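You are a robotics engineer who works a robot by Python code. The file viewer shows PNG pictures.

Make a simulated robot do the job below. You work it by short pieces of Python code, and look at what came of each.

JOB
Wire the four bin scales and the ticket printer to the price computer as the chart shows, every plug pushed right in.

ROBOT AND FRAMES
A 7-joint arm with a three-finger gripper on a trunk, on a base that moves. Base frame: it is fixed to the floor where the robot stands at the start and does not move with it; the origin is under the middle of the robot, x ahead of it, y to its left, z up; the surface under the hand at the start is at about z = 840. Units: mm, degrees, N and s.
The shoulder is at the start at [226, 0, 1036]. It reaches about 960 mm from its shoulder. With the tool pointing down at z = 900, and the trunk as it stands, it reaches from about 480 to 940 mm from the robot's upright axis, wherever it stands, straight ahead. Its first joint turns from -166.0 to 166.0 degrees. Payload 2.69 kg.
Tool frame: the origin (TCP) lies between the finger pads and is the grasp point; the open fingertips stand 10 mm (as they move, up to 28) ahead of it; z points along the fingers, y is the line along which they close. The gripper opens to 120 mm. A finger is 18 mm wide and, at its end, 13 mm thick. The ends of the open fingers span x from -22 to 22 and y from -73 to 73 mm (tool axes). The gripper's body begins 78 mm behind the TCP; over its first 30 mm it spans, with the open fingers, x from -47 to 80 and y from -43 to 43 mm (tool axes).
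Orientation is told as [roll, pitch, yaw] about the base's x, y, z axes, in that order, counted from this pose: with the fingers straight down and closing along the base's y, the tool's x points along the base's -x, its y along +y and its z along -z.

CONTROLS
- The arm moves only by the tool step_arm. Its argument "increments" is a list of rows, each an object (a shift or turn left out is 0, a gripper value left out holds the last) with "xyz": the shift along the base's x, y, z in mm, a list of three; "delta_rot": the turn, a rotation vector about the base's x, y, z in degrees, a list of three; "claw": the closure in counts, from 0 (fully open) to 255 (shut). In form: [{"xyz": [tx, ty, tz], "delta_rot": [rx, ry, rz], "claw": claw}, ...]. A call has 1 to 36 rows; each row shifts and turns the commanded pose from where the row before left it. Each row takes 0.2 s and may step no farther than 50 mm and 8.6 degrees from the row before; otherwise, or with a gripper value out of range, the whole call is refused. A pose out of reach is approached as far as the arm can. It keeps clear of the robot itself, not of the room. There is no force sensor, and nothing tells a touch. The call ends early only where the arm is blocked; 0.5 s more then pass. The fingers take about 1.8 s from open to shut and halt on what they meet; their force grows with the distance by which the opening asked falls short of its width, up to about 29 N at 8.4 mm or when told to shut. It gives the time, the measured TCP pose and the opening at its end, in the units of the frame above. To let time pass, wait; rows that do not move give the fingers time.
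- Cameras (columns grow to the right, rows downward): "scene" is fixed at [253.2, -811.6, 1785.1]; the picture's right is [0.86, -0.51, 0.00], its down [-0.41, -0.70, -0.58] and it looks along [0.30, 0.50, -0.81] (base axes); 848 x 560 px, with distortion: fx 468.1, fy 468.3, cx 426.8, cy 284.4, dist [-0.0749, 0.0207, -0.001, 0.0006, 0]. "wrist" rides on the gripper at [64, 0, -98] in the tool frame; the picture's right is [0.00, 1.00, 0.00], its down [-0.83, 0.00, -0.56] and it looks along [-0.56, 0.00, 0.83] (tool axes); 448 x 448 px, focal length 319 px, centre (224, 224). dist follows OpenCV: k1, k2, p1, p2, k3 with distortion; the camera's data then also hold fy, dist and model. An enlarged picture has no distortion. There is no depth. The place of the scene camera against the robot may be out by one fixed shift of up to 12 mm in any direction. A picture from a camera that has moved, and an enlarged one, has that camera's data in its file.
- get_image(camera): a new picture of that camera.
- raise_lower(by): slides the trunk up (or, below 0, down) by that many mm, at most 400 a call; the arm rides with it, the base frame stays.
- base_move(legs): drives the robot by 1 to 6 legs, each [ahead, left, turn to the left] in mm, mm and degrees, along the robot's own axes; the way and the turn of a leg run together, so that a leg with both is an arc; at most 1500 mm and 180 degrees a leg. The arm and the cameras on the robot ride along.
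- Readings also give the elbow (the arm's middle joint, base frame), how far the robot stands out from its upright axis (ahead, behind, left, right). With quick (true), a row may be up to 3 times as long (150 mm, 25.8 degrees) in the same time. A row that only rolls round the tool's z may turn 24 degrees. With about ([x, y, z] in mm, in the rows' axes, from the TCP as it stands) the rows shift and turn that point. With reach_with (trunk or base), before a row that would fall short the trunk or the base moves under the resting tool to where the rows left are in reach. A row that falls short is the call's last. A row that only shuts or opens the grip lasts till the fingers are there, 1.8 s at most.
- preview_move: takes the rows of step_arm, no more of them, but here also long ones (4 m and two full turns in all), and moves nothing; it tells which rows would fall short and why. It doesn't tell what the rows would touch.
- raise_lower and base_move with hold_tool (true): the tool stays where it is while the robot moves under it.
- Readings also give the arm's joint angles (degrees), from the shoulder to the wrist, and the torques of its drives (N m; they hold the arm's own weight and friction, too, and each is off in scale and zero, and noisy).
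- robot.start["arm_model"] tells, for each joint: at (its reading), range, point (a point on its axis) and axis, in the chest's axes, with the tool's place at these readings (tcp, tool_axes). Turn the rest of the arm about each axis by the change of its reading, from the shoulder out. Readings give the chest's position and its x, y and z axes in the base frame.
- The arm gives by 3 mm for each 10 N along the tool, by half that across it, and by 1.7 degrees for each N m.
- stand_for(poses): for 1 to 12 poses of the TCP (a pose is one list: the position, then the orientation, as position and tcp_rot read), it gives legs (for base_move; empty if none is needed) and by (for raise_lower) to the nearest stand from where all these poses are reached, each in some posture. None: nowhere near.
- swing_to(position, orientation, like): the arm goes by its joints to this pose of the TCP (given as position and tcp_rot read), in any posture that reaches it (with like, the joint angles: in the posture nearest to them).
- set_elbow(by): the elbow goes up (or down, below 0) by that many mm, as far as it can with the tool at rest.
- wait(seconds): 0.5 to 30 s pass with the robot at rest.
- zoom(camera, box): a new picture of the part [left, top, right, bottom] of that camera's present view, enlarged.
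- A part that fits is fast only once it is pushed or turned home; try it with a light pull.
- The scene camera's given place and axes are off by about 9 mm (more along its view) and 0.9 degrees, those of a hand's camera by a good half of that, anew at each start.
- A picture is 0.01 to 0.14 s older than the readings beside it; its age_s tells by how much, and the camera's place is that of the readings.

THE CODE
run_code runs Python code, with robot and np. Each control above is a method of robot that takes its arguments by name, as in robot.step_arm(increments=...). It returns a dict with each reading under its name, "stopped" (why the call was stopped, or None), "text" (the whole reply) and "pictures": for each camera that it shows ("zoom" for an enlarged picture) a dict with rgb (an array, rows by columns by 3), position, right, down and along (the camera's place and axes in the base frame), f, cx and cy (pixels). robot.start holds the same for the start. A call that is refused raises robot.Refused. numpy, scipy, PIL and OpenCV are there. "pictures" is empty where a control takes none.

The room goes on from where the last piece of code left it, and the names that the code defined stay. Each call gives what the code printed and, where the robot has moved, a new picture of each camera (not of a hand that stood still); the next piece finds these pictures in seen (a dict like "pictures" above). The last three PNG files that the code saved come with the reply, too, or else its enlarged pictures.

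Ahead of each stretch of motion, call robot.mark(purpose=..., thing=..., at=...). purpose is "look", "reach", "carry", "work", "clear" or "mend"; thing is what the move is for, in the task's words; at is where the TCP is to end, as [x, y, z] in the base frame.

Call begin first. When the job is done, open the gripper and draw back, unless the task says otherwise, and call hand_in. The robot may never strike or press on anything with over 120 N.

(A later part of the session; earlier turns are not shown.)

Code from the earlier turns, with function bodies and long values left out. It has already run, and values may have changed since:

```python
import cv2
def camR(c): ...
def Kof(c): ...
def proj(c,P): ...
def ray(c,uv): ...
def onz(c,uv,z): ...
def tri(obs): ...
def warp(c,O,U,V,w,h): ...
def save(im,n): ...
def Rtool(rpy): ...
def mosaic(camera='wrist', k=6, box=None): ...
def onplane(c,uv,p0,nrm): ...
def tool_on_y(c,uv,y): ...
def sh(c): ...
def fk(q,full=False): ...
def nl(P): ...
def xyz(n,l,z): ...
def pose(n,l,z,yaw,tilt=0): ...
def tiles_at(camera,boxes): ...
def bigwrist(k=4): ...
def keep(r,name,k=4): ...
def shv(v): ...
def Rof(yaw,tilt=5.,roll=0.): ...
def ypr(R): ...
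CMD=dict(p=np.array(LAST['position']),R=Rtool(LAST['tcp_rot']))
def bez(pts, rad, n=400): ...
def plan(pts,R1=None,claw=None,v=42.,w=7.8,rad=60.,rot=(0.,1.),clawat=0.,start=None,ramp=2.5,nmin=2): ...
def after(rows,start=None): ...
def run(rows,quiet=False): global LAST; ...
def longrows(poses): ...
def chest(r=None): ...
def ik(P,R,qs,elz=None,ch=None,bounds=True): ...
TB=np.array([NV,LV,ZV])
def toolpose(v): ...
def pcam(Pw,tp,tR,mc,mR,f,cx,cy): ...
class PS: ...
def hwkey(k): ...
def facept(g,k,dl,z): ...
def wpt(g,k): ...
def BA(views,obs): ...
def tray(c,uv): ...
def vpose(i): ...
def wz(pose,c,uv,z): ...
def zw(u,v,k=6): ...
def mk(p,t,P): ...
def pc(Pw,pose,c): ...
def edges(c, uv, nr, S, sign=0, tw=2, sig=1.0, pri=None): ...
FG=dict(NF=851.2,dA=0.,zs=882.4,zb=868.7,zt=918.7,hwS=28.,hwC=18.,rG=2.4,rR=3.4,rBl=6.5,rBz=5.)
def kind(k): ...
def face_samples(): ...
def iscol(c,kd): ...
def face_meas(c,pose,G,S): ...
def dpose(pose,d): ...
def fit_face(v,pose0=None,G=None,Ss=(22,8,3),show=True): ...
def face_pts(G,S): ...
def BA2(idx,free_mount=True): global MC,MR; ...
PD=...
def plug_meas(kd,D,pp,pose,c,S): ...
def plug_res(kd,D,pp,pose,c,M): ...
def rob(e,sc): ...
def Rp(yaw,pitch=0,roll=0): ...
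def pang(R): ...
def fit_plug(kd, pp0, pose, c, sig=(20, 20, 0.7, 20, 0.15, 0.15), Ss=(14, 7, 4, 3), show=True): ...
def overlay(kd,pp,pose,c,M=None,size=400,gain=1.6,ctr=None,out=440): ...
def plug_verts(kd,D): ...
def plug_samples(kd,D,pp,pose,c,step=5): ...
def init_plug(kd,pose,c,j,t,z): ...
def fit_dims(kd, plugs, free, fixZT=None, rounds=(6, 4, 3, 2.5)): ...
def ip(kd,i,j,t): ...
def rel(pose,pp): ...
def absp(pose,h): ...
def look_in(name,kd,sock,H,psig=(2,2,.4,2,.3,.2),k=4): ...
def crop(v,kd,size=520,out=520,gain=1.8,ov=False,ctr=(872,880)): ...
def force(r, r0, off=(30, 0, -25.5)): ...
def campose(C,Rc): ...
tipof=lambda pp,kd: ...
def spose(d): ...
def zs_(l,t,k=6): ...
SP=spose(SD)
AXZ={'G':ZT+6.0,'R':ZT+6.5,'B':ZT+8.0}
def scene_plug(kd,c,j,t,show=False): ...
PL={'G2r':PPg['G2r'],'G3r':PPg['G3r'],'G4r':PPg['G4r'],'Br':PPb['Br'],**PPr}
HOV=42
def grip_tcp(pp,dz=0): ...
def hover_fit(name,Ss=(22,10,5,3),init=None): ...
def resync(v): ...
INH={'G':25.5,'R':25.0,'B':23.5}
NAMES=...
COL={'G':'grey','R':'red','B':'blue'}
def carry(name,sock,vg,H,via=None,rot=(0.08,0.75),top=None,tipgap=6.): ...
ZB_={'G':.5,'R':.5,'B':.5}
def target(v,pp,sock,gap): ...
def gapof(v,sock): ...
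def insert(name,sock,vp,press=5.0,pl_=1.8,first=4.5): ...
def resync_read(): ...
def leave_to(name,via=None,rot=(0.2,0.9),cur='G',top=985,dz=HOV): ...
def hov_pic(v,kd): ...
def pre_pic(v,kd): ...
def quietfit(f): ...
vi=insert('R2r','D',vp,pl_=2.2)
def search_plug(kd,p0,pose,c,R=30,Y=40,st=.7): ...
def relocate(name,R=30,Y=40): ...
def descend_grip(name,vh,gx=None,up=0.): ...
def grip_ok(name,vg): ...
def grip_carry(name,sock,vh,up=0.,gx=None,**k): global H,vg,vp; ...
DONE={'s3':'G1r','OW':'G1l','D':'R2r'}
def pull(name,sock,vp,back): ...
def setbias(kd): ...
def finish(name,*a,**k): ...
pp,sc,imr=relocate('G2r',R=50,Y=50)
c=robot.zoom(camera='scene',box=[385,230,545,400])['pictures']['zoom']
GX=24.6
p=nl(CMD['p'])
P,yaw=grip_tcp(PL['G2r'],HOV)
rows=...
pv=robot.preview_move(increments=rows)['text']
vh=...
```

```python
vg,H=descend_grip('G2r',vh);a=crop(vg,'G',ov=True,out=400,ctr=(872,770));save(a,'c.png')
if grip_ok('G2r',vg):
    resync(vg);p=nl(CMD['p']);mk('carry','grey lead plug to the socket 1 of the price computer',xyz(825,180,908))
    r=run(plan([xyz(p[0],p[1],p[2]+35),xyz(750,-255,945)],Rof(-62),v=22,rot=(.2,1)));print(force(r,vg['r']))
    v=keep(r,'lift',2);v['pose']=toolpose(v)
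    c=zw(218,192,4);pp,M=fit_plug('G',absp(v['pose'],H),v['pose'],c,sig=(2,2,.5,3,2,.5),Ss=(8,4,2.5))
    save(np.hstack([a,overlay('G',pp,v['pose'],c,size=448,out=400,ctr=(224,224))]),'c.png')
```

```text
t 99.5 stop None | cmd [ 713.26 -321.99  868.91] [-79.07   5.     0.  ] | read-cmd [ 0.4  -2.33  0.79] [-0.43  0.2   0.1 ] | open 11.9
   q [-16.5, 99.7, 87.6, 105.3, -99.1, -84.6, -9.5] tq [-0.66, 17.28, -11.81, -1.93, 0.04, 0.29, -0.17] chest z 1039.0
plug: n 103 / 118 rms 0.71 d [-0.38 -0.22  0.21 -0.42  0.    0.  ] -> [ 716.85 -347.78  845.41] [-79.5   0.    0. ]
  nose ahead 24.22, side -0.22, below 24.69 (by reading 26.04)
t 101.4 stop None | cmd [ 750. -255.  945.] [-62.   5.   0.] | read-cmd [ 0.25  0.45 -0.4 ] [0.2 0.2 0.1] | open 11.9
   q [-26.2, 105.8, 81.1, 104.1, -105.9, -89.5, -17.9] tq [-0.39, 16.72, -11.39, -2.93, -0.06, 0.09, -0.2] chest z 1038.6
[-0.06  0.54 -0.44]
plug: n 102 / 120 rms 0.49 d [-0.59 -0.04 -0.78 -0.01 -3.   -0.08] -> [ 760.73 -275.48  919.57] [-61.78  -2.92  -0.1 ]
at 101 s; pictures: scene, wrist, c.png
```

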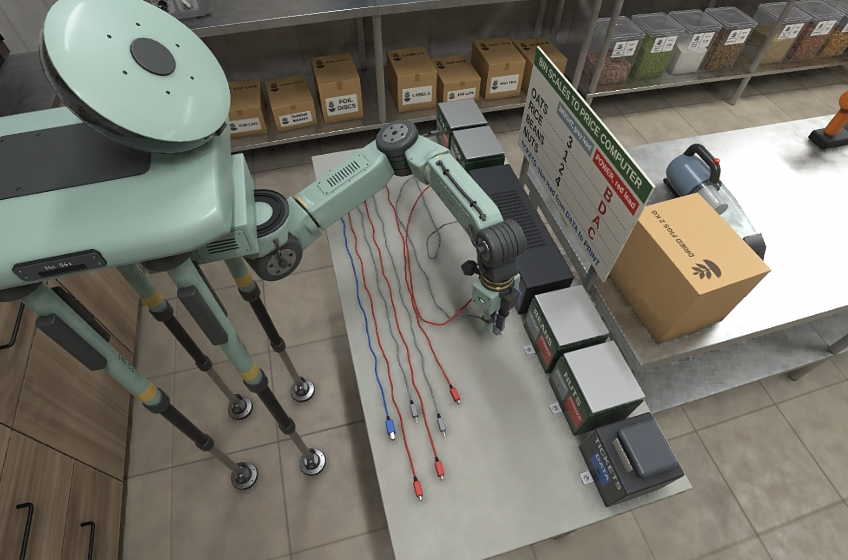

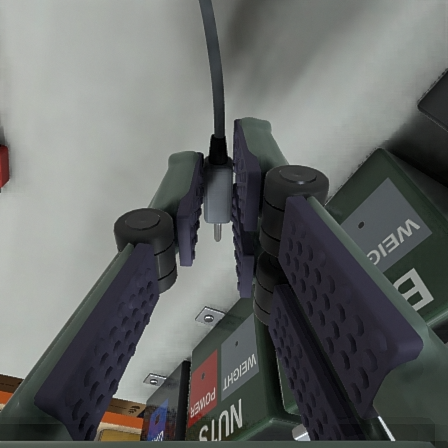

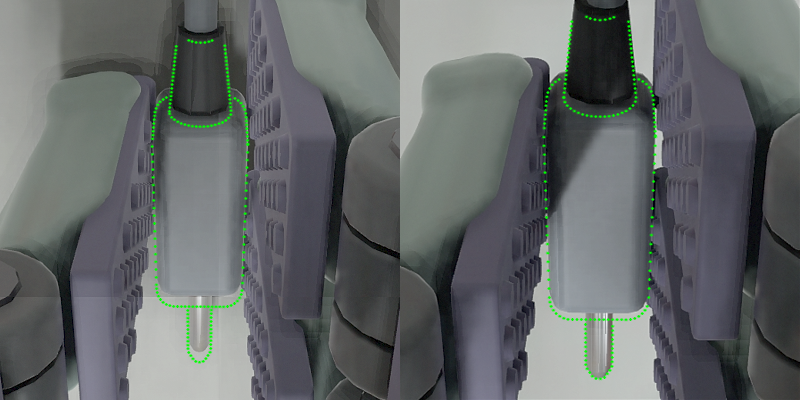

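```python
def fit_multi(kd,p0,pose,c,sig,xs=(-3,-1.5,0,1.5,3),Ss=(8,4,2.5)):
    best=None
    for x in xs:
        pp,M=fit_plug(kd,(p0[0]+x*p0[1][:,0],p0[1]),pose,c,sig=sig,Ss=Ss,show=False);e=plug_res(kd,PD[kd],pp,pose,c,M);sc=(np.minimum(M[3],10)*(abs(e)<1.2)).sum()
        if best is None or sc>best[0]: best=(sc,pp,(abs(e)<1.5).sum(),len(e))
    print('  plug fit n',best[2],'/',best[3]);return best[1]
def descend_grip(name,vh,gx=None,up=0.):
    kd=name[0];resync(vh);pp=vh['pp'];yaw=pang(pp[1])[0];d=np.array([np.cos(np.radians(yaw)),np.sin(np.radians(yaw)),0]);gx=gx or GX
    P=pp[0]-gx*d;P[2]=(pp[0][2]+AXZ[kd])/2+INH[kd]+up
    r=run(plan([xyz(P[0],P[1],P[2]+20),xyz(*P)],Rof(yaw),v=16,rad=15,rot=(0,.5))+[dict(xyz=[0,0,0])],True)
    # last look before closing: trim what is left
    pose=toolpose(dict(p=np.array(r['position']),R=Rtool(r['tcp_rot']),cam=zw(218,192,4)));c=zw(218,192,4)
    q=fit_multi(kd,(pose[0]+gx*d-np.array([0,0,INH[kd]+up]),Rp(yaw)),pose,c,sig=(3,3,.7,3,.1,.1),Ss=(14,6,3));e=q[0]-pose[0]
    below=.6*-e[2]+.4*(pose[0][2]-AXZ[kd]);ahead=e@d+.71*(below+e[2]);err=(ahead-gx)*d+(e-(e@d)*d)*[1,1,0]+np.array([0,0,INH[kd]+up-below])
    print('  before closing: ahead %.2f side %.2f below %.2f'%(ahead,np.cross(d,e)[2],below))
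    rows=[dict(xyz=[float(x) for x in xyz(*err)]),dict(xyz=[0,0,0])] if (abs(ahead-gx)>.45 or abs(err[2])>.9 or np.linalg.norm(err)>1.6) and np.linalg.norm(err)<5 else []
    if rows: print('  trim',err)
    r=run(rows+[dict(claw=255)]);v=keep(r,'grip'+name);v['pose']=toolpose(v);v['up']=up
    p0=(v['pose'][0]+gx*d-np.array([0,0,INH[kd]+up]),Rp(yaw))
    v['pp']=fit_multi(kd,p0,v['pose'],v['cam'],sig=(3,3,.7,3,.1,.1));e=v['pp'][0]-v['pose'][0]
    print('  nose ahead %.2f, side %.2f, below %.2f (by reading %.2f)'%(e@d,np.cross(d,e)[2],-e[2],v['pose'][0][2]-AXZ[kd]));return v,rel(v['pose'],v['pp'])
d=Rp(-79.07)[:,0];vg['pp']=fit_multi('G',(vg['pose'][0]+24*d-[0,0,25.5],Rp(-79.07)),vg['pose'],vg['cam'],sig=(3,3,.7,3,.1,.1));e=vg['pp'][0]-vg['pose'][0];print(e@d,e[2]);H=rel(vg['pose'],vg['pp'])
pp=fit_multi('G',absp(v['pose'],H),v['pose'],c,sig=(2,2,.3,3,2,.5));h2=rel(v['pose'],pp);print(h2[0]-H[0],pang(H[1].T@h2[1]))
def carry(name,sock,vg,H,via=None,rot=(0.08,0.75),top=None,tipgap=6.,v=30,lift=40):
    kd=name[0];resync(vg);p=nl(CMD['p']);S=facept(FG,sock,0,FG['zs'])
    Rt_=Rp(0)@H[1].T;P=S-np.array([PD[kd]['pl']+tipgap,0,0])-Rt_@H[0];Ph=P+np.array([PD[kd]['pl']+tipgap,0,0])
    mk('carry','%s lead plug to the %s'%(COL[kd],NAMES[sock]),xyz(*Ph))
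    dist=np.linalg.norm((P-p)[:2]);top=top or min(960,905+dist*.16)
    if via is None:
        s=np.sign(P[1]-p[1]);dl=min(70,abs(P[1]-p[1])/3)
        via=[(p[0]+(765-p[0])*.6,p[1]+s*dl,top),(765,P[1]-s*dl*.6,top)]
    pts=([(p[0],p[1],p[2]+lift)] if lift else [])+via+[(P[0]-22,P[1],P[2]+1),P]
    rows=plan([xyz(*q) for q in pts],TB.T@Rt_,rot=rot,rad=50,v=v,ramp=3.5)+[dict(xyz=[0,0,0])]
    pv=robot.preview_move(increments=rows)['text']
    if not pv.startswith('every row'): print(pv);return None
    r=run(rows)
    if r['opening']<8: print('GRIP EMPTY');return None
    return look_in('pre'+sock,kd,sock,H,psig=(2,2,.12,2,.3,.2))
vp=carry('G2r','s1',v,H,via=[(768,-170,952),(765,135,952)],lift=0,rot=(0,.55),v=26)
save(np.hstack([crop(vg,'G',ov=True,out=400,ctr=(872,770))]+([crop(vp,'G',ov=True,size=700,out=400,ctr=(872,900))] if vp else [])),'c.png')
```

```text
plug fit n 139 / 162
23.71502715406865 -26.400833145794763
  plug fit n 173 / 178
[ 0.06 -0.05 -0.06] [ 0.   -0.18  0.11]
t 106.4 stop None | cmd [806.47 180.11 909.38] [0.25 5.13 0.11] | read-cmd [ 0.92 -0.65  0.52] [-0.35  0.07  0.09] | open 12.4
   q [-73.1, 101.4, 83.8, 100.1, -99.6, -89.5, -27.9] tq [-0.48, 17.55, -12.22, -2.18, 0.03, 0.17, -0.12] chest z 1039.1
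face: n 100 / 118 rms 0.35 pose [807.83 179.66 909.54] [0.05 5.12 0.2 ] vs reading [ 0.78  0.58 -0.21] [-0.03 -0.07 -0.01]
plug: n 141 / 156 rms 0.66 d [-0.05 -0.22  0.03 -0.4  -0.15 -0.04] -> [831.5  179.44 883.17] [-0.6  -0.16  0.06]
  nose-socket [-18.36  -0.71   0.19] tip-socket [-4.7  -0.85  0.15]
at 106 s; pictures: scene, wrist, c.png
```

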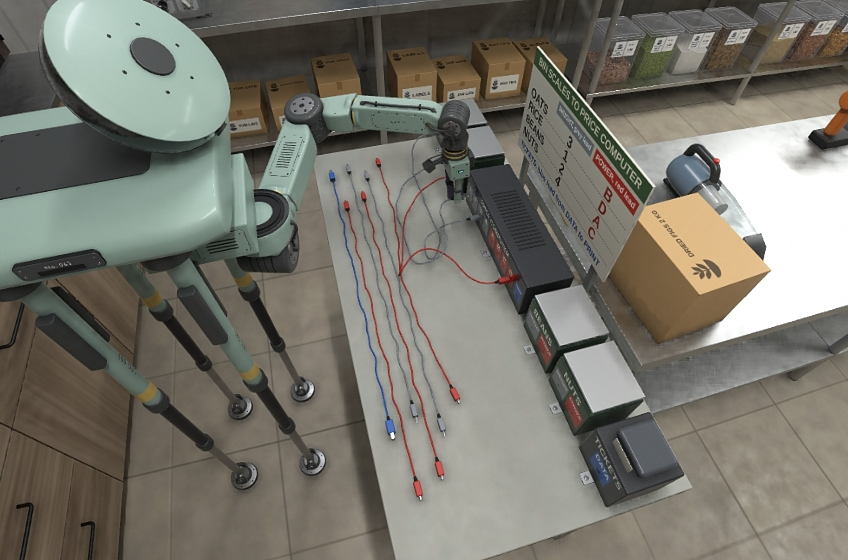

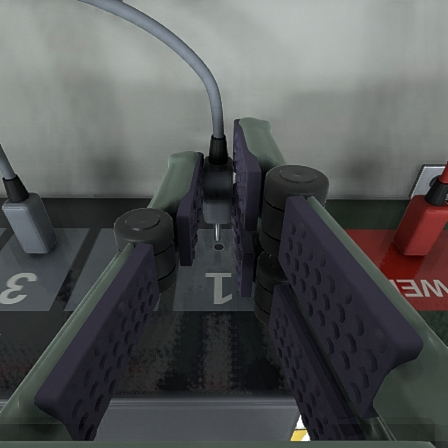

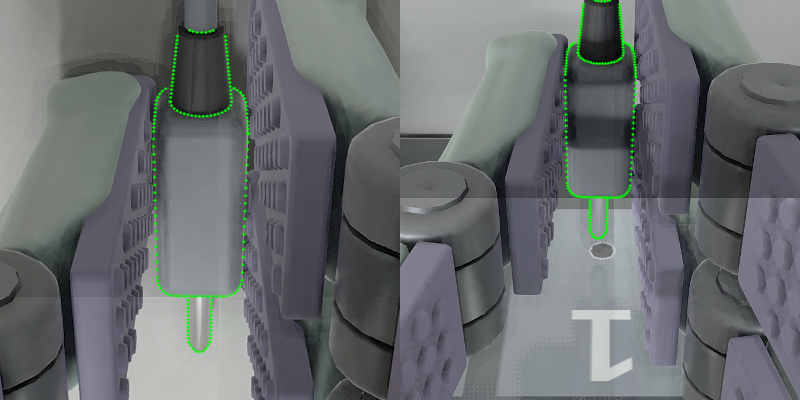

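```python
finish('G2r','s1');print(vi['pose'][0],ypr(TB.T@vi['pose'][1]))
```

```text
nose-socket [-11.19  -0.08   0.4 ] tip-socket [ 2.48 -0.09  0.34]
ENTER depth 2.8 F [ 3.01  0.89 -1.7 ]
  nose-socket [-0.78  0.17  0.29] tip-socket [12.89  0.17  0.09]
HOME gap 0.58 F [15.53  2.09 -2.4 ]
NOT HOME
CHECK
[825.77 180.35 909.88] [0.45 4.35 0.06]
at 109 s; pictures: scene, wrist, c.png
```

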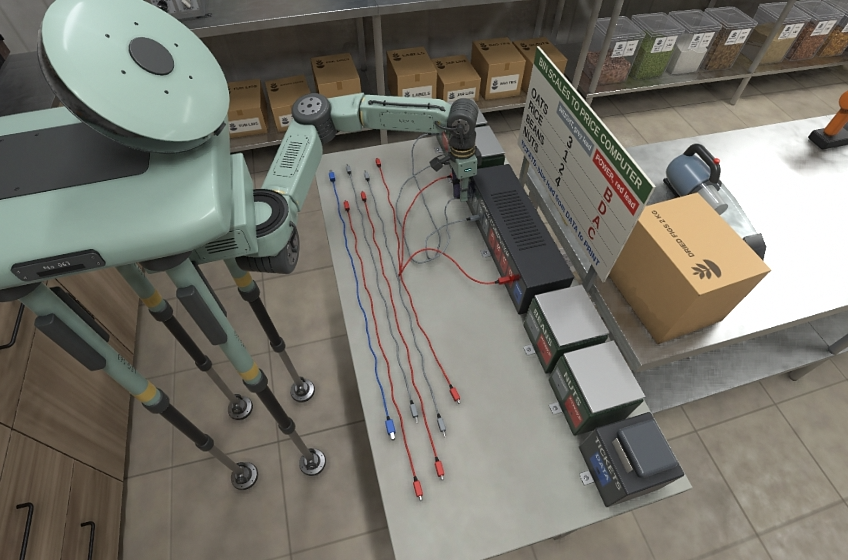

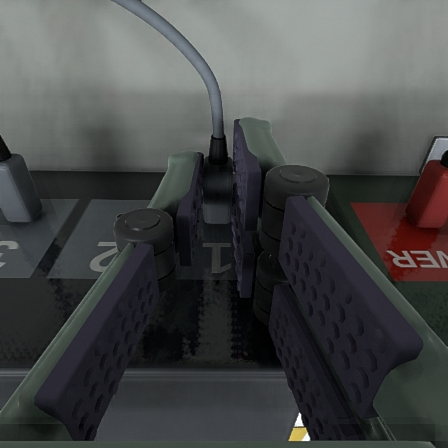

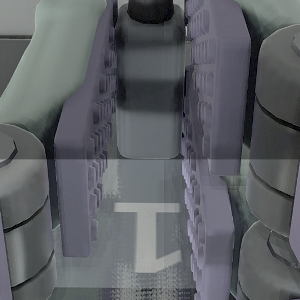

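```python
mk('mend','grey lead plug in socket 1',xyz(825,180,909.5))
r=run(plan([CMD['p']+xyz(-4.5,0,0)],v=4,ramp=1)+[dict(claw=218),dict(xyz=[float(x) for x in xyz(-1.6,0,-.4)]),dict(xyz=[0,0,0]),dict(claw=255)])
v=keep(r,'regrip');fit_face(v);S=facept(FG,'s1',0,FG['zs'])
v['pp']=fit_multi('G',(S+[-.8,0,.3],Rp(0)),v['pose'],v['cam'],sig=(2,2,.15,2,.3,.2),xs=(-1,0,1));print('gap',gapof(v,'s1'),'in hand',v['pp'][0]-v['pose'][0],force(r,vp['r']))
save(crop(v,'G',ov=True,out=300,ctr=(872,770)),'c.png')
```

```text
t 111.5 stop None | cmd [825.02 180.14 908.9 ] [0.65 5.28 0.15] | read-cmd [ 0.09 -0.07 -0.3 ] [-0.35  0.02 -0.15] | open 12.4
   q [-70.8, 101.3, 84.7, 96.6, -99.5, -89.2, -27.0] tq [-3.12, 18.82, -12.46, -2.47, 0.38, -0.45, -0.21] chest z 1038.2
face: n 90 / 104 rms 0.36 pose [824.24 180.18 908.52] [0.55 5.3  0.06] vs reading [ 0.02  0.79 -0.31] [0.12 0.07 0.09]
  plug fit n 137 / 146
gap 0.5845553389140821 in hand [ 24.81  -0.04 -25.2 ] [-2.3   2.53  2.52]
at 112 s; pictures: scene, wrist, c.png
```

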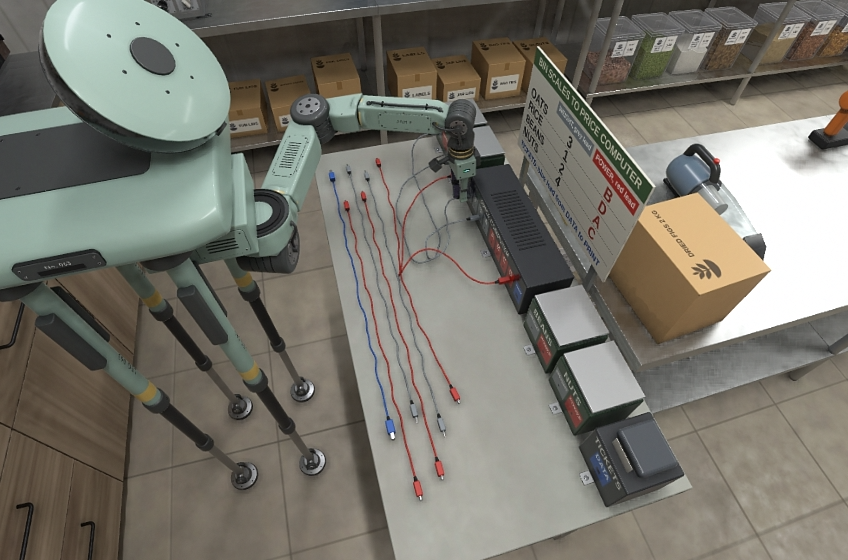

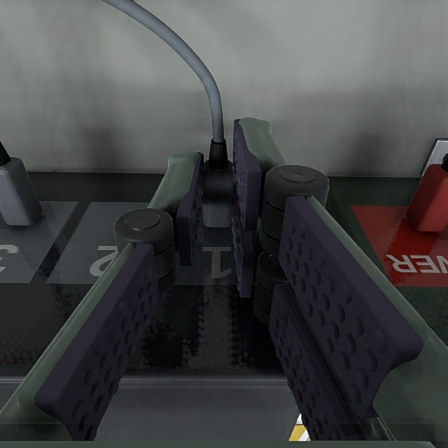

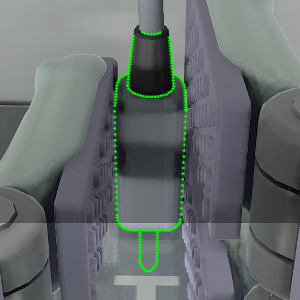

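```python
vq=v;mk('work','grey lead plug into the socket 1 of the price computer',xyz(825,180,908.5))
r=run(plan([CMD['p']+xyz(6,0,0)],v=4,ramp=1),True);vb=quietfit(look_in)('homes1','G','s1',rel(vq['pose'],vq['pp']),psig=(2,2,.12,2,.3,.2));print('gap',gapof(vb,'s1'),force(r,vp['r']))
if gapof(vb,'s1')<.3:
    vi=quietfit(pull)('G2r','s1',dict(vq,r=vp['r']),7.2);DONE['s1']='G2r'
c=robot.zoom(camera='scene',box=[370,150,550,310])['pictures']['zoom'];save(c['rgb'],'c.png')
```

```text
nose-socket [-0.34  0.    0.48] tip-socket [13.32 -0.06  0.21]
gap 0.0009570739110768001 [13.52  5.17  0.96]
  nose-socket [-0.35  0.02  0.4 ] tip-socket [13.31 -0.04  0.3 ]
PULL gap 0.07 F [-4.74  1.76  1.17]
at 113 s; pictures: scene, wrist, c.png
```

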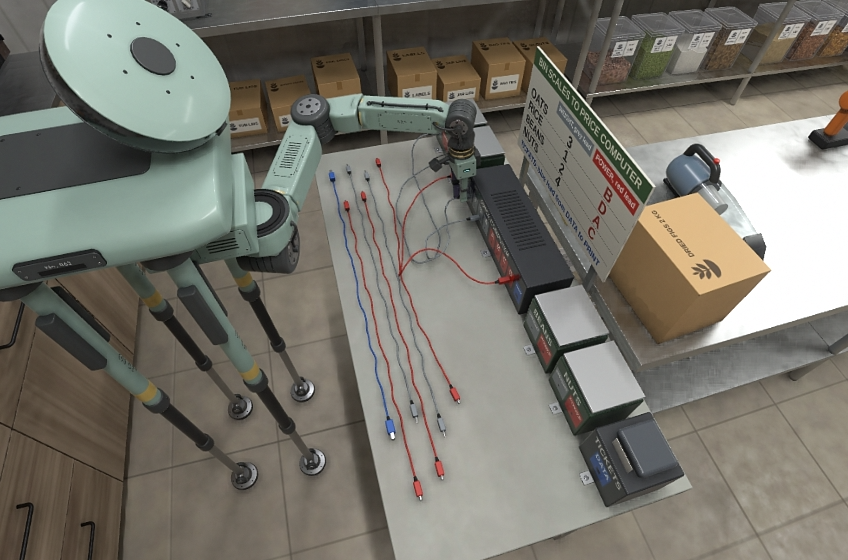

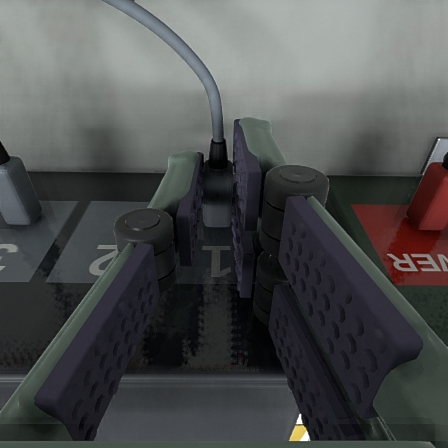

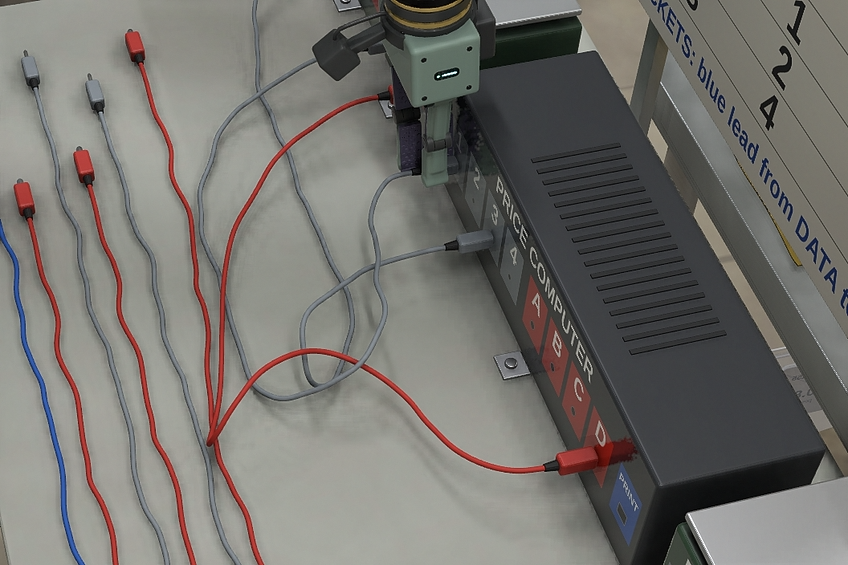

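```python
for z in (860,885,910): print(z,[wz(SP,c,u,z)[:2].round().tolist() for u in [(545,468),(480,467),(430,425),(390,380),(320,350),(250,380),(210,443)]])
pp,sc,imr=relocate('R1r');PL['R1r']=pp
if sc>13:
    P,_=grip_tcp(pp);leave_to('R1r',via=[(785,140,1005),(P[0]+8,P[1]+50,990)]);vh=hover_fit('R1r');save(hov_pic(vh,'R'),'c.png')
```

```text
860 [[822.0, -107.0], [777.0, -94.0], [755.0, -49.0], [739.0, -2.0], [697.0, 39.0], [639.0, 25.0], [597.0, -25.0]]
885 [[812.0, -123.0], [769.0, -111.0], [747.0, -67.0], [732.0, -21.0], [691.0, 19.0], [634.0, 5.0], [593.0, -43.0]]
910 [[803.0, -140.0], [761.0, -128.0], [739.0, -85.0], [724.0, -40.0], [684.0, -1.0], [630.0, -15.0], [590.0, -62.0]]
relocate R1r score 16.9 inl 23 / 25 [ 640.93 -368.55  844.55] yaw -81.7 moved [-1.02  2.34 -0.03]
t 118.2 stop None | cmd [ 637.36 -344.21  911.5 ] [-81.67   5.     0.  ] | read-cmd [ 3.77 -1.2  -0.3 ] [ 0.37  0.2  -0.2 ] | open 25.1
   q [-13.5, 103.7, 82.3, 112.0, -104.1, -86.8, -18.4] tq [-1.54, 15.2, -11.59, -2.24, 0.11, 0.28, -0.23] chest z 1036.4
plug: n 143 / 143 rms 0.46 d [ 2.2  -0.32  0.5  -0.35  0.01 -0.01] -> [ 640.93 -370.78  845.05] [-82.02   0.01  -0.01]
at 118 s; pictures: scene, wrist, c.png
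```

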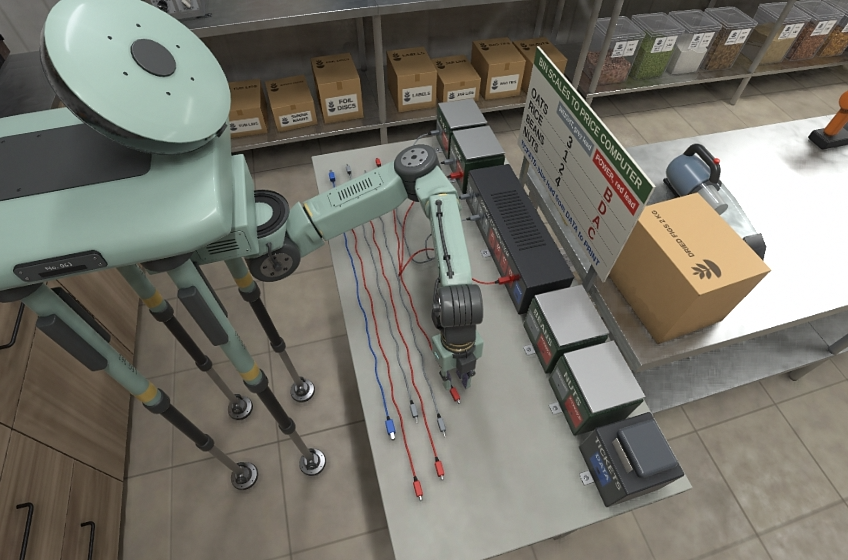

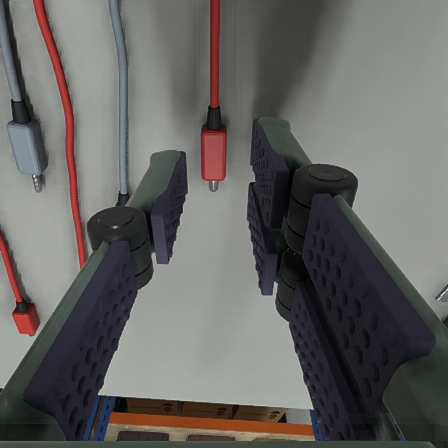

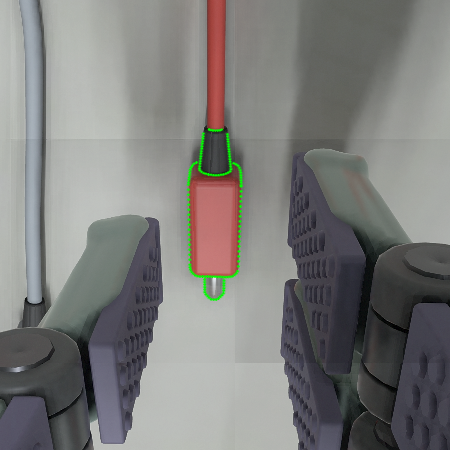

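```python
def carry(name,sock,vg,H,via=None,rot=(0.08,0.7),top=None,tipgap=7.,v=28,lift=40,back=12,nv=785):
    kd=name[0];resync(vg);p=nl(CMD['p']);S=facept(FG,sock,0,FG['zs'])
    Rt_=Rp(0)@H[1].T;P=S-np.array([PD[kd]['pl']+tipgap,0,0])-Rt_@H[0];Ph=P+np.array([PD[kd]['pl']+tipgap,0,0])
    mk('carry','%s lead plug to the %s'%(COL[kd],NAMES[sock]),xyz(*Ph))
    dist=np.linalg.norm((P-p)[:2]);top=top or min(960,912+dist*.16)
    if via is None:
        s=np.sign(P[1]-p[1]);dl=min(70,abs(P[1]-p[1])/3)
        via=[(p[0]+(nv-p[0])*.4,p[1]+s*dl,top),(nv,P[1]-s*dl*.35,top)]
    pts=([(p[0],p[1],p[2]+lift)] if lift else [])+via+[(P[0]-back,P[1],P[2]+1),P]
    rows=plan([xyz(*q) for q in pts],TB.T@Rt_,rot=rot,rad=50,v=v,ramp=3.5)+[dict(xyz=[0,0,0])]
    pv=robot.preview_move(increments=rows)['text']
    if not pv.startswith('every row'): print(pv);return None
    r=run(rows)
    if r['opening']<8: print('GRIP EMPTY');return None
    return look_in('pre'+sock,kd,sock,H,psig=(2,2,.12,2,.3,.2))
def grip_ok(name,vg):
    e=vg['pp'][0]-vg['pose'][0];kd=name[0]
    ok=abs(vg['r']['opening']-PD[kd]['W'])<1.5 and 23.2<np.linalg.norm(e[:2])<25.8 and abs(-e[2]-INH[kd]-vg['up'])<1.7
    if not ok: print('GRIP NOT AS PLANNED')
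    return ok
quietfit(grip_carry)('R1r','B',vh)
```

```text
plug fit n 61 / 64
  before closing: ahead 25.13 side -0.01 below 25.16
  trim [ 0.06 -0.52 -0.66]
t 120.8 stop None | cmd [ 637.58 -346.94  868.64] [-82.02   5.     0.  ] | read-cmd [-0.8  -1.58  0.66] [-0.08 -0.1   0.4 ] | open 13.2
  plug fit n 146 / 160
  nose ahead 24.83, side 0.07, below 24.28 (by reading 25.01)
t 125.5 stop None | cmd [808.95 -38.06 907.28] [0.01 4.88 0.42] | read-cmd [-1.16  0.41 -2.38] [-0.21  0.32  0.08] | open 13.2
  nose-socket [-16.86   0.89  -2.84] tip-socket [-7.56  0.73 -2.76]
at 126 s; pictures: scene, wrist, c.png
```

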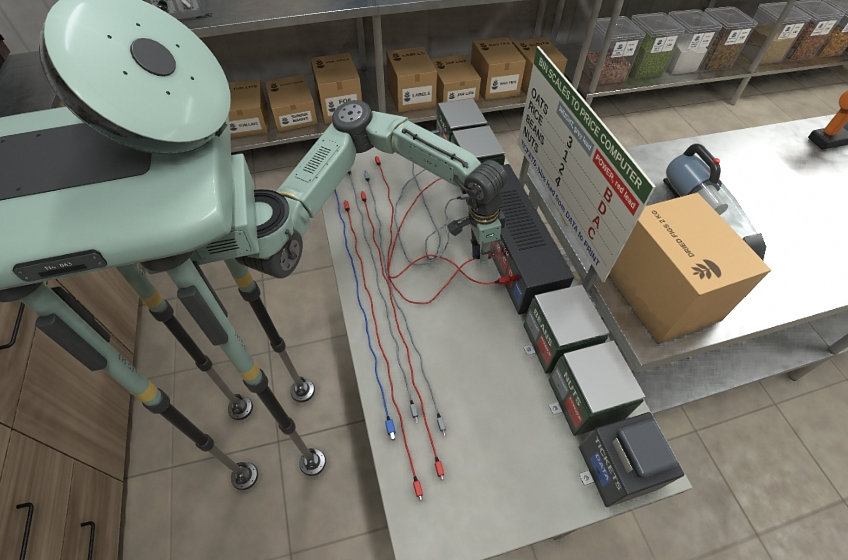

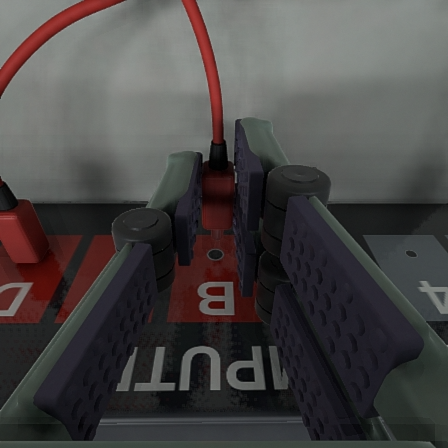

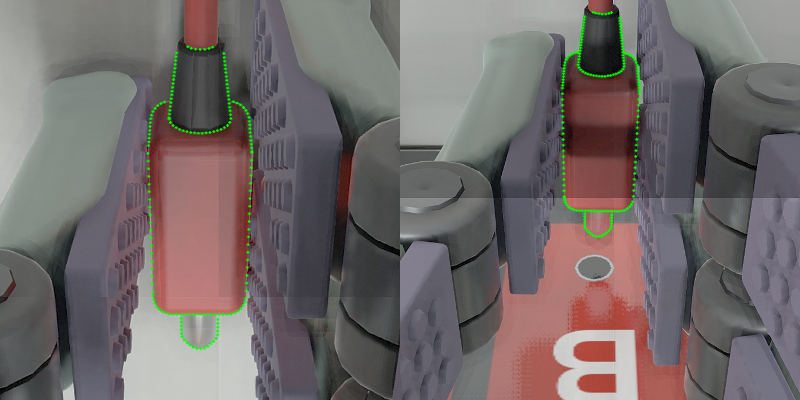

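```python
_insert=insert
def insert(name,sock,vp_,**k):
    global vp
    kd=name[0];pl=PD[kd]['pl']
    for it in range(2):
        e=vp_['pp'][0]+pl*vp_['pp'][1][:,0]-facept(FG,sock,0,FG['zs'])-[0,0,ZB_[kd]]
        if np.linalg.norm(e[1:])<1.2: break
        resync(vp_);P,R=target(vp_,vp_['pp'],sock,min(pl+3.,pl-e[0]));mk('work','%s lead plug into the %s'%(COL[kd],NAMES[sock]),target(vp_,vp_['pp'],sock,0)[0])
        run(plan([P],R,v=4,ramp=1),True);vp_=look_in('pre2'+sock,kd,sock,rel(vp_['pose'],vp_['pp']),psig=(2,2,.12,2,.3,.2))
    vp=vp_;return _insert(name,sock,vp_,**k)
finish('R1r','B','R1l',lk=dict(via=[(785,10,1005),(650,380,985)]))
```

```text
nose-socket [-13.12   0.21   1.14] tip-socket [-3.82  0.19  1.11]
  nose-socket [-6.37 -0.08  0.44] tip-socket [ 2.93 -0.12  0.36]
ENTER depth 3.2 F [ 6.09 -1.74 -1.78]
  nose-socket [-0.18 -0.01  0.39] tip-socket [9.12 0.03 0.3 ]
HOME gap -0.09 F [17.4  -2.41 -0.74]
  nose-socket [-0.17 -0.04  0.33] tip-socket [ 9.13 -0.    0.36]
PULL gap -0.06 F [-2.21  0.47  2.55]
relocate R1l score 17.2 inl 31 / 31 [637.31 455.93 844.55] yaw 92.1 moved [-0.16 10.32  0.  ]
t 134.5 stop None | cmd [638.22 431.35 911.5 ] [92.11  5.    0.  ] | read-cmd [2.09 0.78 1.6 ] [ 0.19  0.   -0.3 ] | open 25.3
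   q [-100.8, 102.5, 85.2, 94.1, -97.7, -93.3, -86.3] tq [-1.57, 18.66, -10.86, -1.66, 0.22, 0.18, -0.1] chest z 1035.5
plug: n 143 / 143 rms 0.55 d [-1.61 -0.37  0.31 -0.21  0.    0.01] -> [637.74 454.34 844.86] [91.9   0.01  0.01]
at 134 s; pictures: scene, wrist, c.png
```

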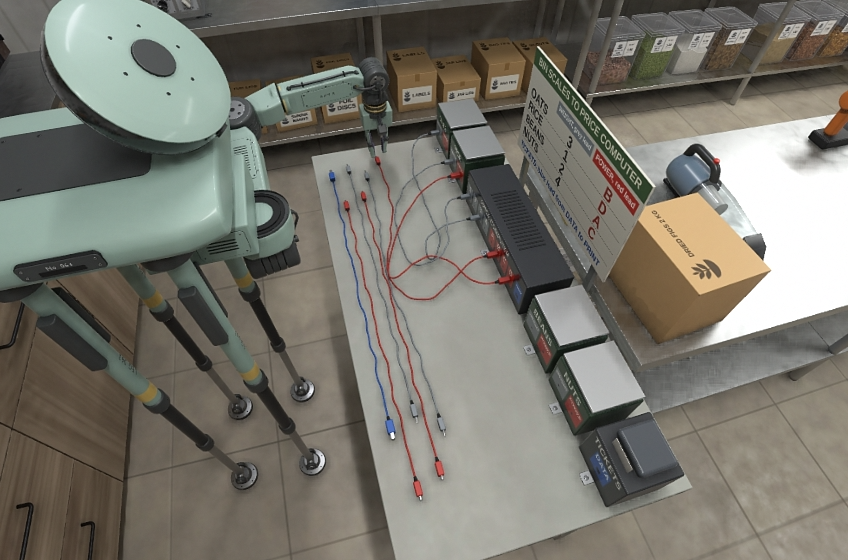

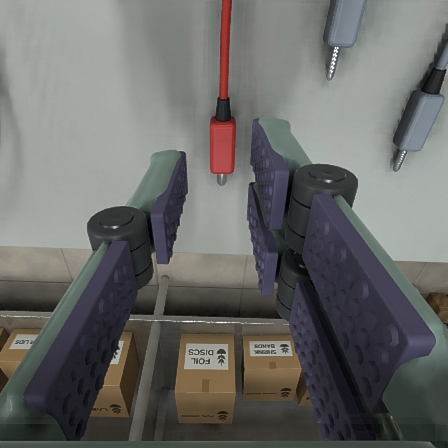

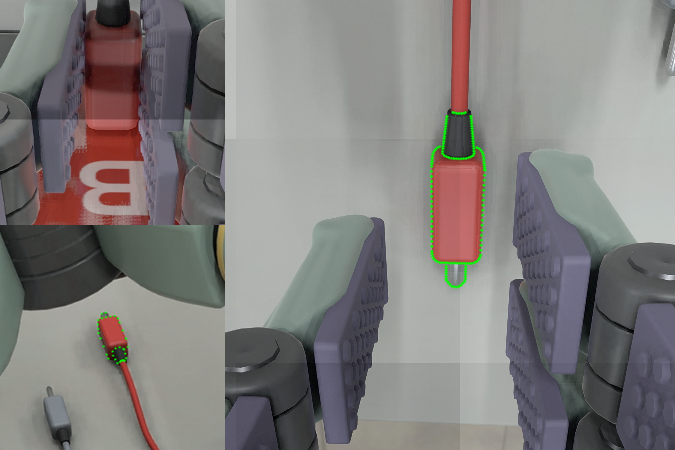

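```python
quietfit(grip_carry)('R1l','OP',vh,top=948,rot=(.08,.72))
```

```text
plug fit n 62 / 63
  before closing: ahead 24.25 side 0.29 below 25.00
t 137.0 stop None | cmd [638.56 429.75 869.2 ] [91.9  5.   0. ] | read-cmd [-1.82  0.2   1.8 ] [-0.1  0.4  0.5] | open 12.7
  plug fit n 147 / 159
  nose ahead 24.86, side 0.01, below 24.35 (by reading 26.04)
t 141.1 stop None | cmd [808.47 418.74 907.33] [0.61 5.36 0.49] | read-cmd [ 0.19 -1.79 -1.23] [-0.31 -0.16  0.01] | open 12.7
  nose-socket [-16.89  -1.46  -1.23] tip-socket [-7.59 -1.43 -1.26]
at 141 s; pictures: scene, wrist, c.png
```

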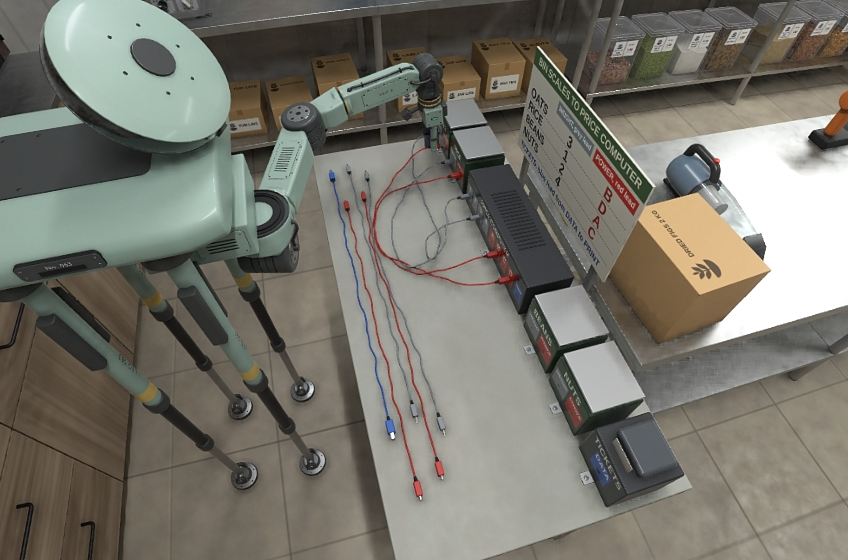

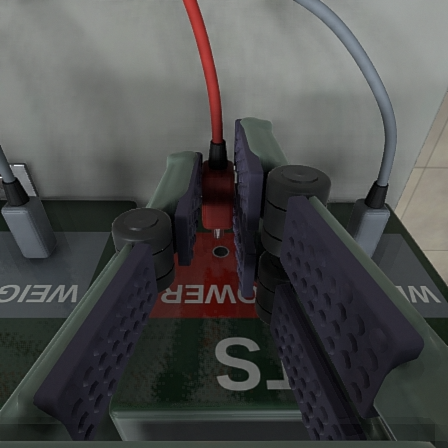

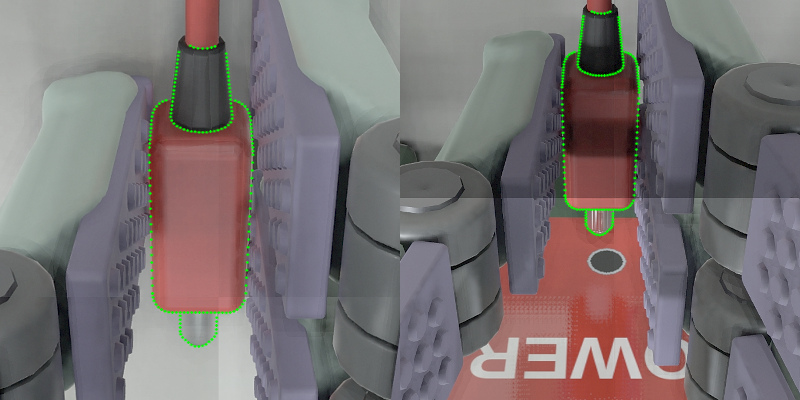

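```python
def setbias(kd): ZB_[kd]=float(np.clip(.3+.3*((vg['pose'][0][2]-AXZ[kd])-(vp['pose'][0][2]-vp['pp'][0][2])),0,.7))
finish('R1l','OP','G3l',lk=dict(via=[(780,415,985),(610,372,965)]))
```

```text
nose-socket [-11.88   0.97  -0.08] tip-socket [-2.58  1.   -0.11]
  nose-socket [-11.5    0.77   0.3 ] tip-socket [-2.2   0.74  0.33]
  nose-socket [-6.96 -0.03  0.42] tip-socket [ 2.34 -0.03  0.35]
ENTER depth 2.6 F [ 4.66 -1.25  1.38]
  nose-socket [-0.17  0.1   0.37] tip-socket [9.13 0.12 0.25]
HOME gap -0.09 F [12.26  1.49 -0.09]
  nose-socket [-0.15  0.12  0.33] tip-socket [9.15 0.13 0.34]
PULL gap -0.09 F [-4.93 -1.73  0.99]
relocate G3l score 16.5 inl 37 / 37 [591.63 393.5  844.05] yaw 87.9 moved [ 0.43 -0.35  0.  ]
t 149.9 stop None | cmd [590.71 368.92 911.5 ] [87.87  5.    0.  ] | read-cmd [ 2.06 -0.33  0.7 ] [-0.27  0.   -0.2 ] | open 25.0
   q [-110.3, 104.0, 82.6, 111.5, -100.8, -91.4, -89.7] tq [-0.87, 15.25, -11.6, -2.51, 0.17, 0.08, -0.14] chest z 1036.3
plug: n 132 / 134 rms 0.45 d [-1.58 -0.66  0.06 -0.02 -0.01  0.01] -> [592.22 391.89 844.11] [87.85 -0.    0.01]
at 150 s; pictures: scene, wrist, c.png
```

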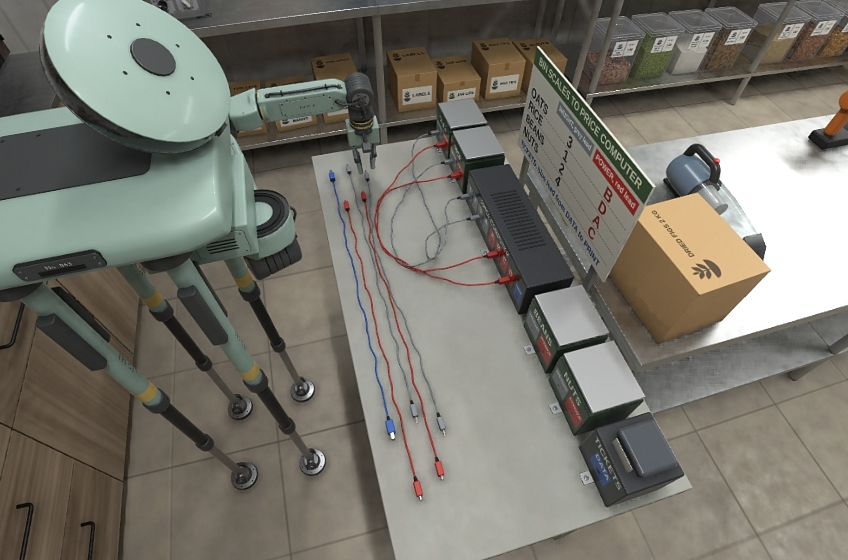

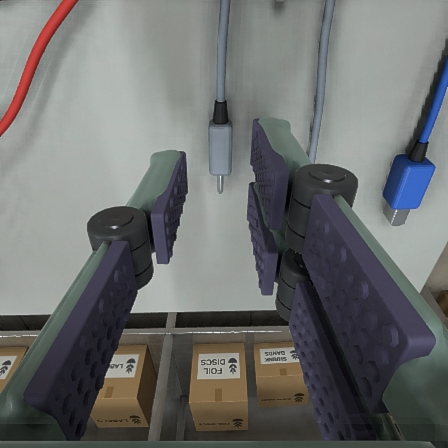

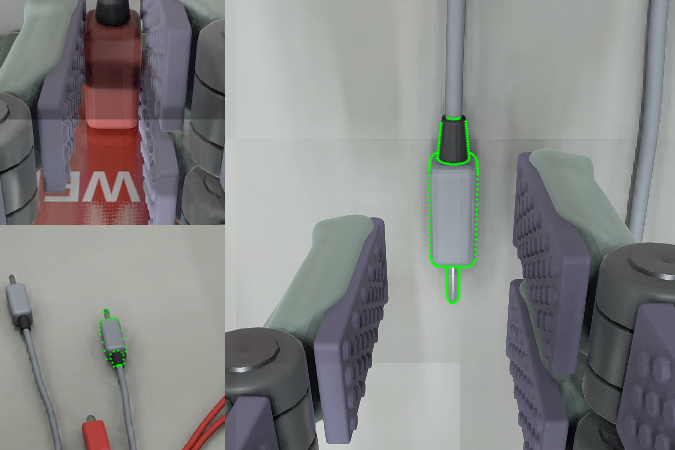

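```python
quietfit(grip_carry)('G3l','s2',vh,top=962,rot=(.1,.75),v=26)
```

```text
plug fit n 174 / 176
  before closing: ahead 24.36 side -0.47 below 25.65
t 152.5 stop None | cmd [591.3  367.31 868.98] [87.85  5.    0.  ] | read-cmd [-0.34  0.28 -0.68] [0.15 0.1  0.4 ] | open 12.6
  plug fit n 150 / 171
  nose ahead 24.40, side 0.30, below 24.66 (by reading 25.02)
t 157.1 stop None | cmd [804.84 138.04 907.66] [-0.16  4.97  0.35] | read-cmd [-2.41  0.    0.54] [-0.04  0.23 -0.15] | open 12.6
  nose-socket [-22.76   0.14  -0.73] tip-socket [-9.09  0.12 -0.69]
at 157 s; pictures: scene, wrist, c.png
```

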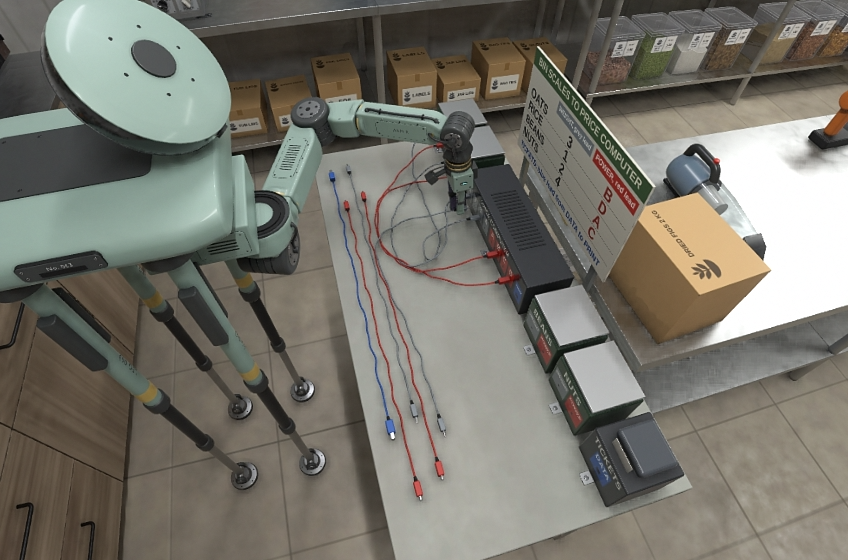

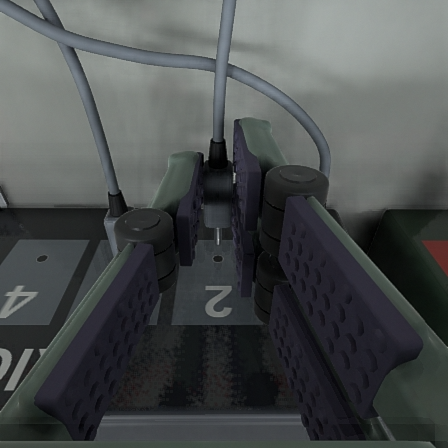

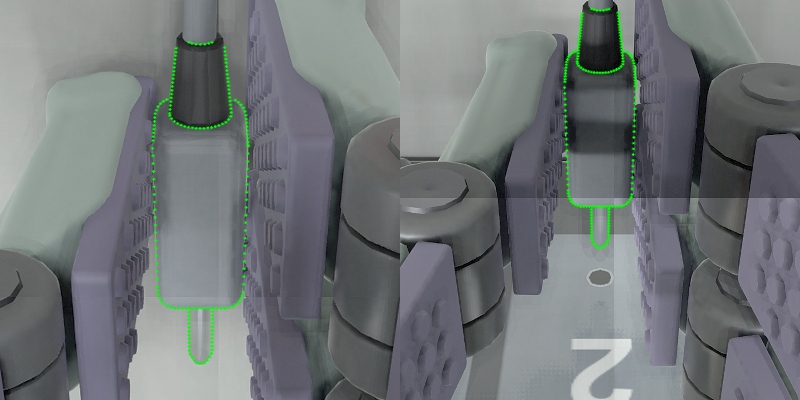

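```python
def insert(name,sock,vp_,**k):
    global vp
    kd=name[0];pl=PD[kd]['pl']
    for lim in (1.3,1.5):
        e=vp_['pp'][0]+pl*vp_['pp'][1][:,0]-facept(FG,sock,0,FG['zs'])-[0,0,ZB_[kd]]
        if np.linalg.norm(e[1:])<lim: break
        resync(vp_);P,R=target(vp_,vp_['pp'],sock,min(pl+3.,pl-e[0]));mk('work','%s lead plug into the %s'%(COL[kd],NAMES[sock]),target(vp_,vp_['pp'],sock,0)[0])
        run(plan([P],R,v=4,ramp=1),True);vp_=look_in('pre2'+sock,kd,sock,rel(vp_['pose'],vp_['pp']),psig=(2,2,.12,2,.3,.2))
    vp=vp_;return _insert(name,sock,vp_,**k)
finish('G3l','s2','G3r',lk=dict(via=[(785,100,1000),(605,-350,985)]))
```

```text
nose-socket [-9.89  0.01  0.2 ] tip-socket [3.78 0.03 0.1 ]
ENTER depth 3.9 F [ 3.26 -1.12  1.41]
  nose-socket [-0.12 -0.02  0.14] tip-socket [13.55 -0.05 -0.09]
HOME gap 0.02 F [14.84 -1.06  1.42]
  nose-socket [-0.15 -0.02  0.03] tip-socket [13.52 -0.06  0.03]
PULL gap 0.12 F [-5.58  0.9   4.94]
relocate G3r score 16.9 inl 39 / 43 [ 591.95 -427.85  844.05] yaw -90.9 moved [-0.37 -0.47 -0.23]
t 165.7 stop None | cmd [ 592.32 -403.25  911.5 ] [-90.86   5.     0.  ] | read-cmd [-0.24  0.1  -2.5 ] [-0.04 -0.2   0.1 ] | open 25.2
   q [-2.4, 104.7, 84.0, 108.9, -104.4, -86.2, -16.5] tq [-1.23, 15.58, -11.11, -2.46, 0.09, 0.35, -0.12] chest z 1034.2
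plug: n 141 / 141 rms 0.40 d [-0.78  0.83 -0.43  1.21 -0.03  0.01] -> [ 592.79 -427.08  843.62] [-89.65  -0.03   0.01]
at 166 s; pictures: scene, wrist, c.png
```

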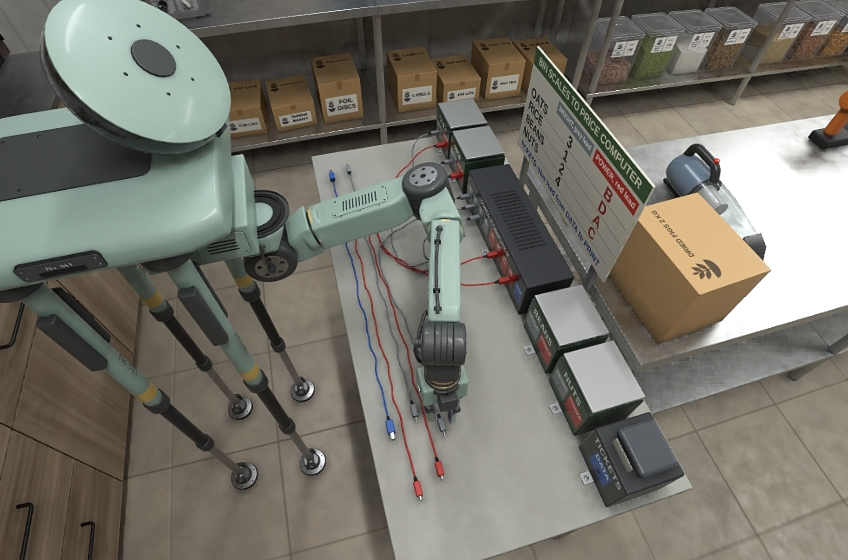

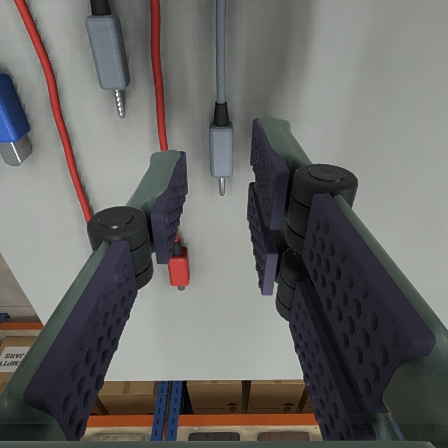

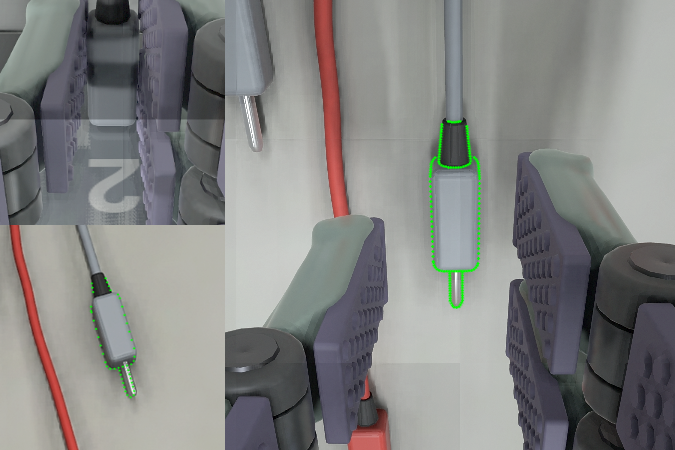

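```python
quietfit(grip_carry)('G3r','BW',vh,top=945,v=26)
```

```text
plug fit n 167 / 173
  before closing: ahead 25.36 side -0.43 below 25.96
  trim [-0.42 -0.77 -1.06]
t 168.2 stop None | cmd [ 592.22 -403.25  867.67] [-89.65   5.     0.  ] | read-cmd [ 0.99 -0.64  2.33] [-0.45  0.3   0.3 ] | open 11.7
  plug fit n 162 / 171
  nose ahead 24.59, side -0.02, below 24.75 (by reading 25.14)
t 172.7 stop None | cmd [ 805.01 -264.08  907.72] [-0.03  5.28  0.33] | read-cmd [ 1.21  1.47 -2.12] [-0.17 -0.18 -0.43] | open 11.7
  nose-socket [-20.27   0.64  -2.17] tip-socket [-6.6   0.49 -2.26]
at 173 s; pictures: scene, wrist, c.png
```

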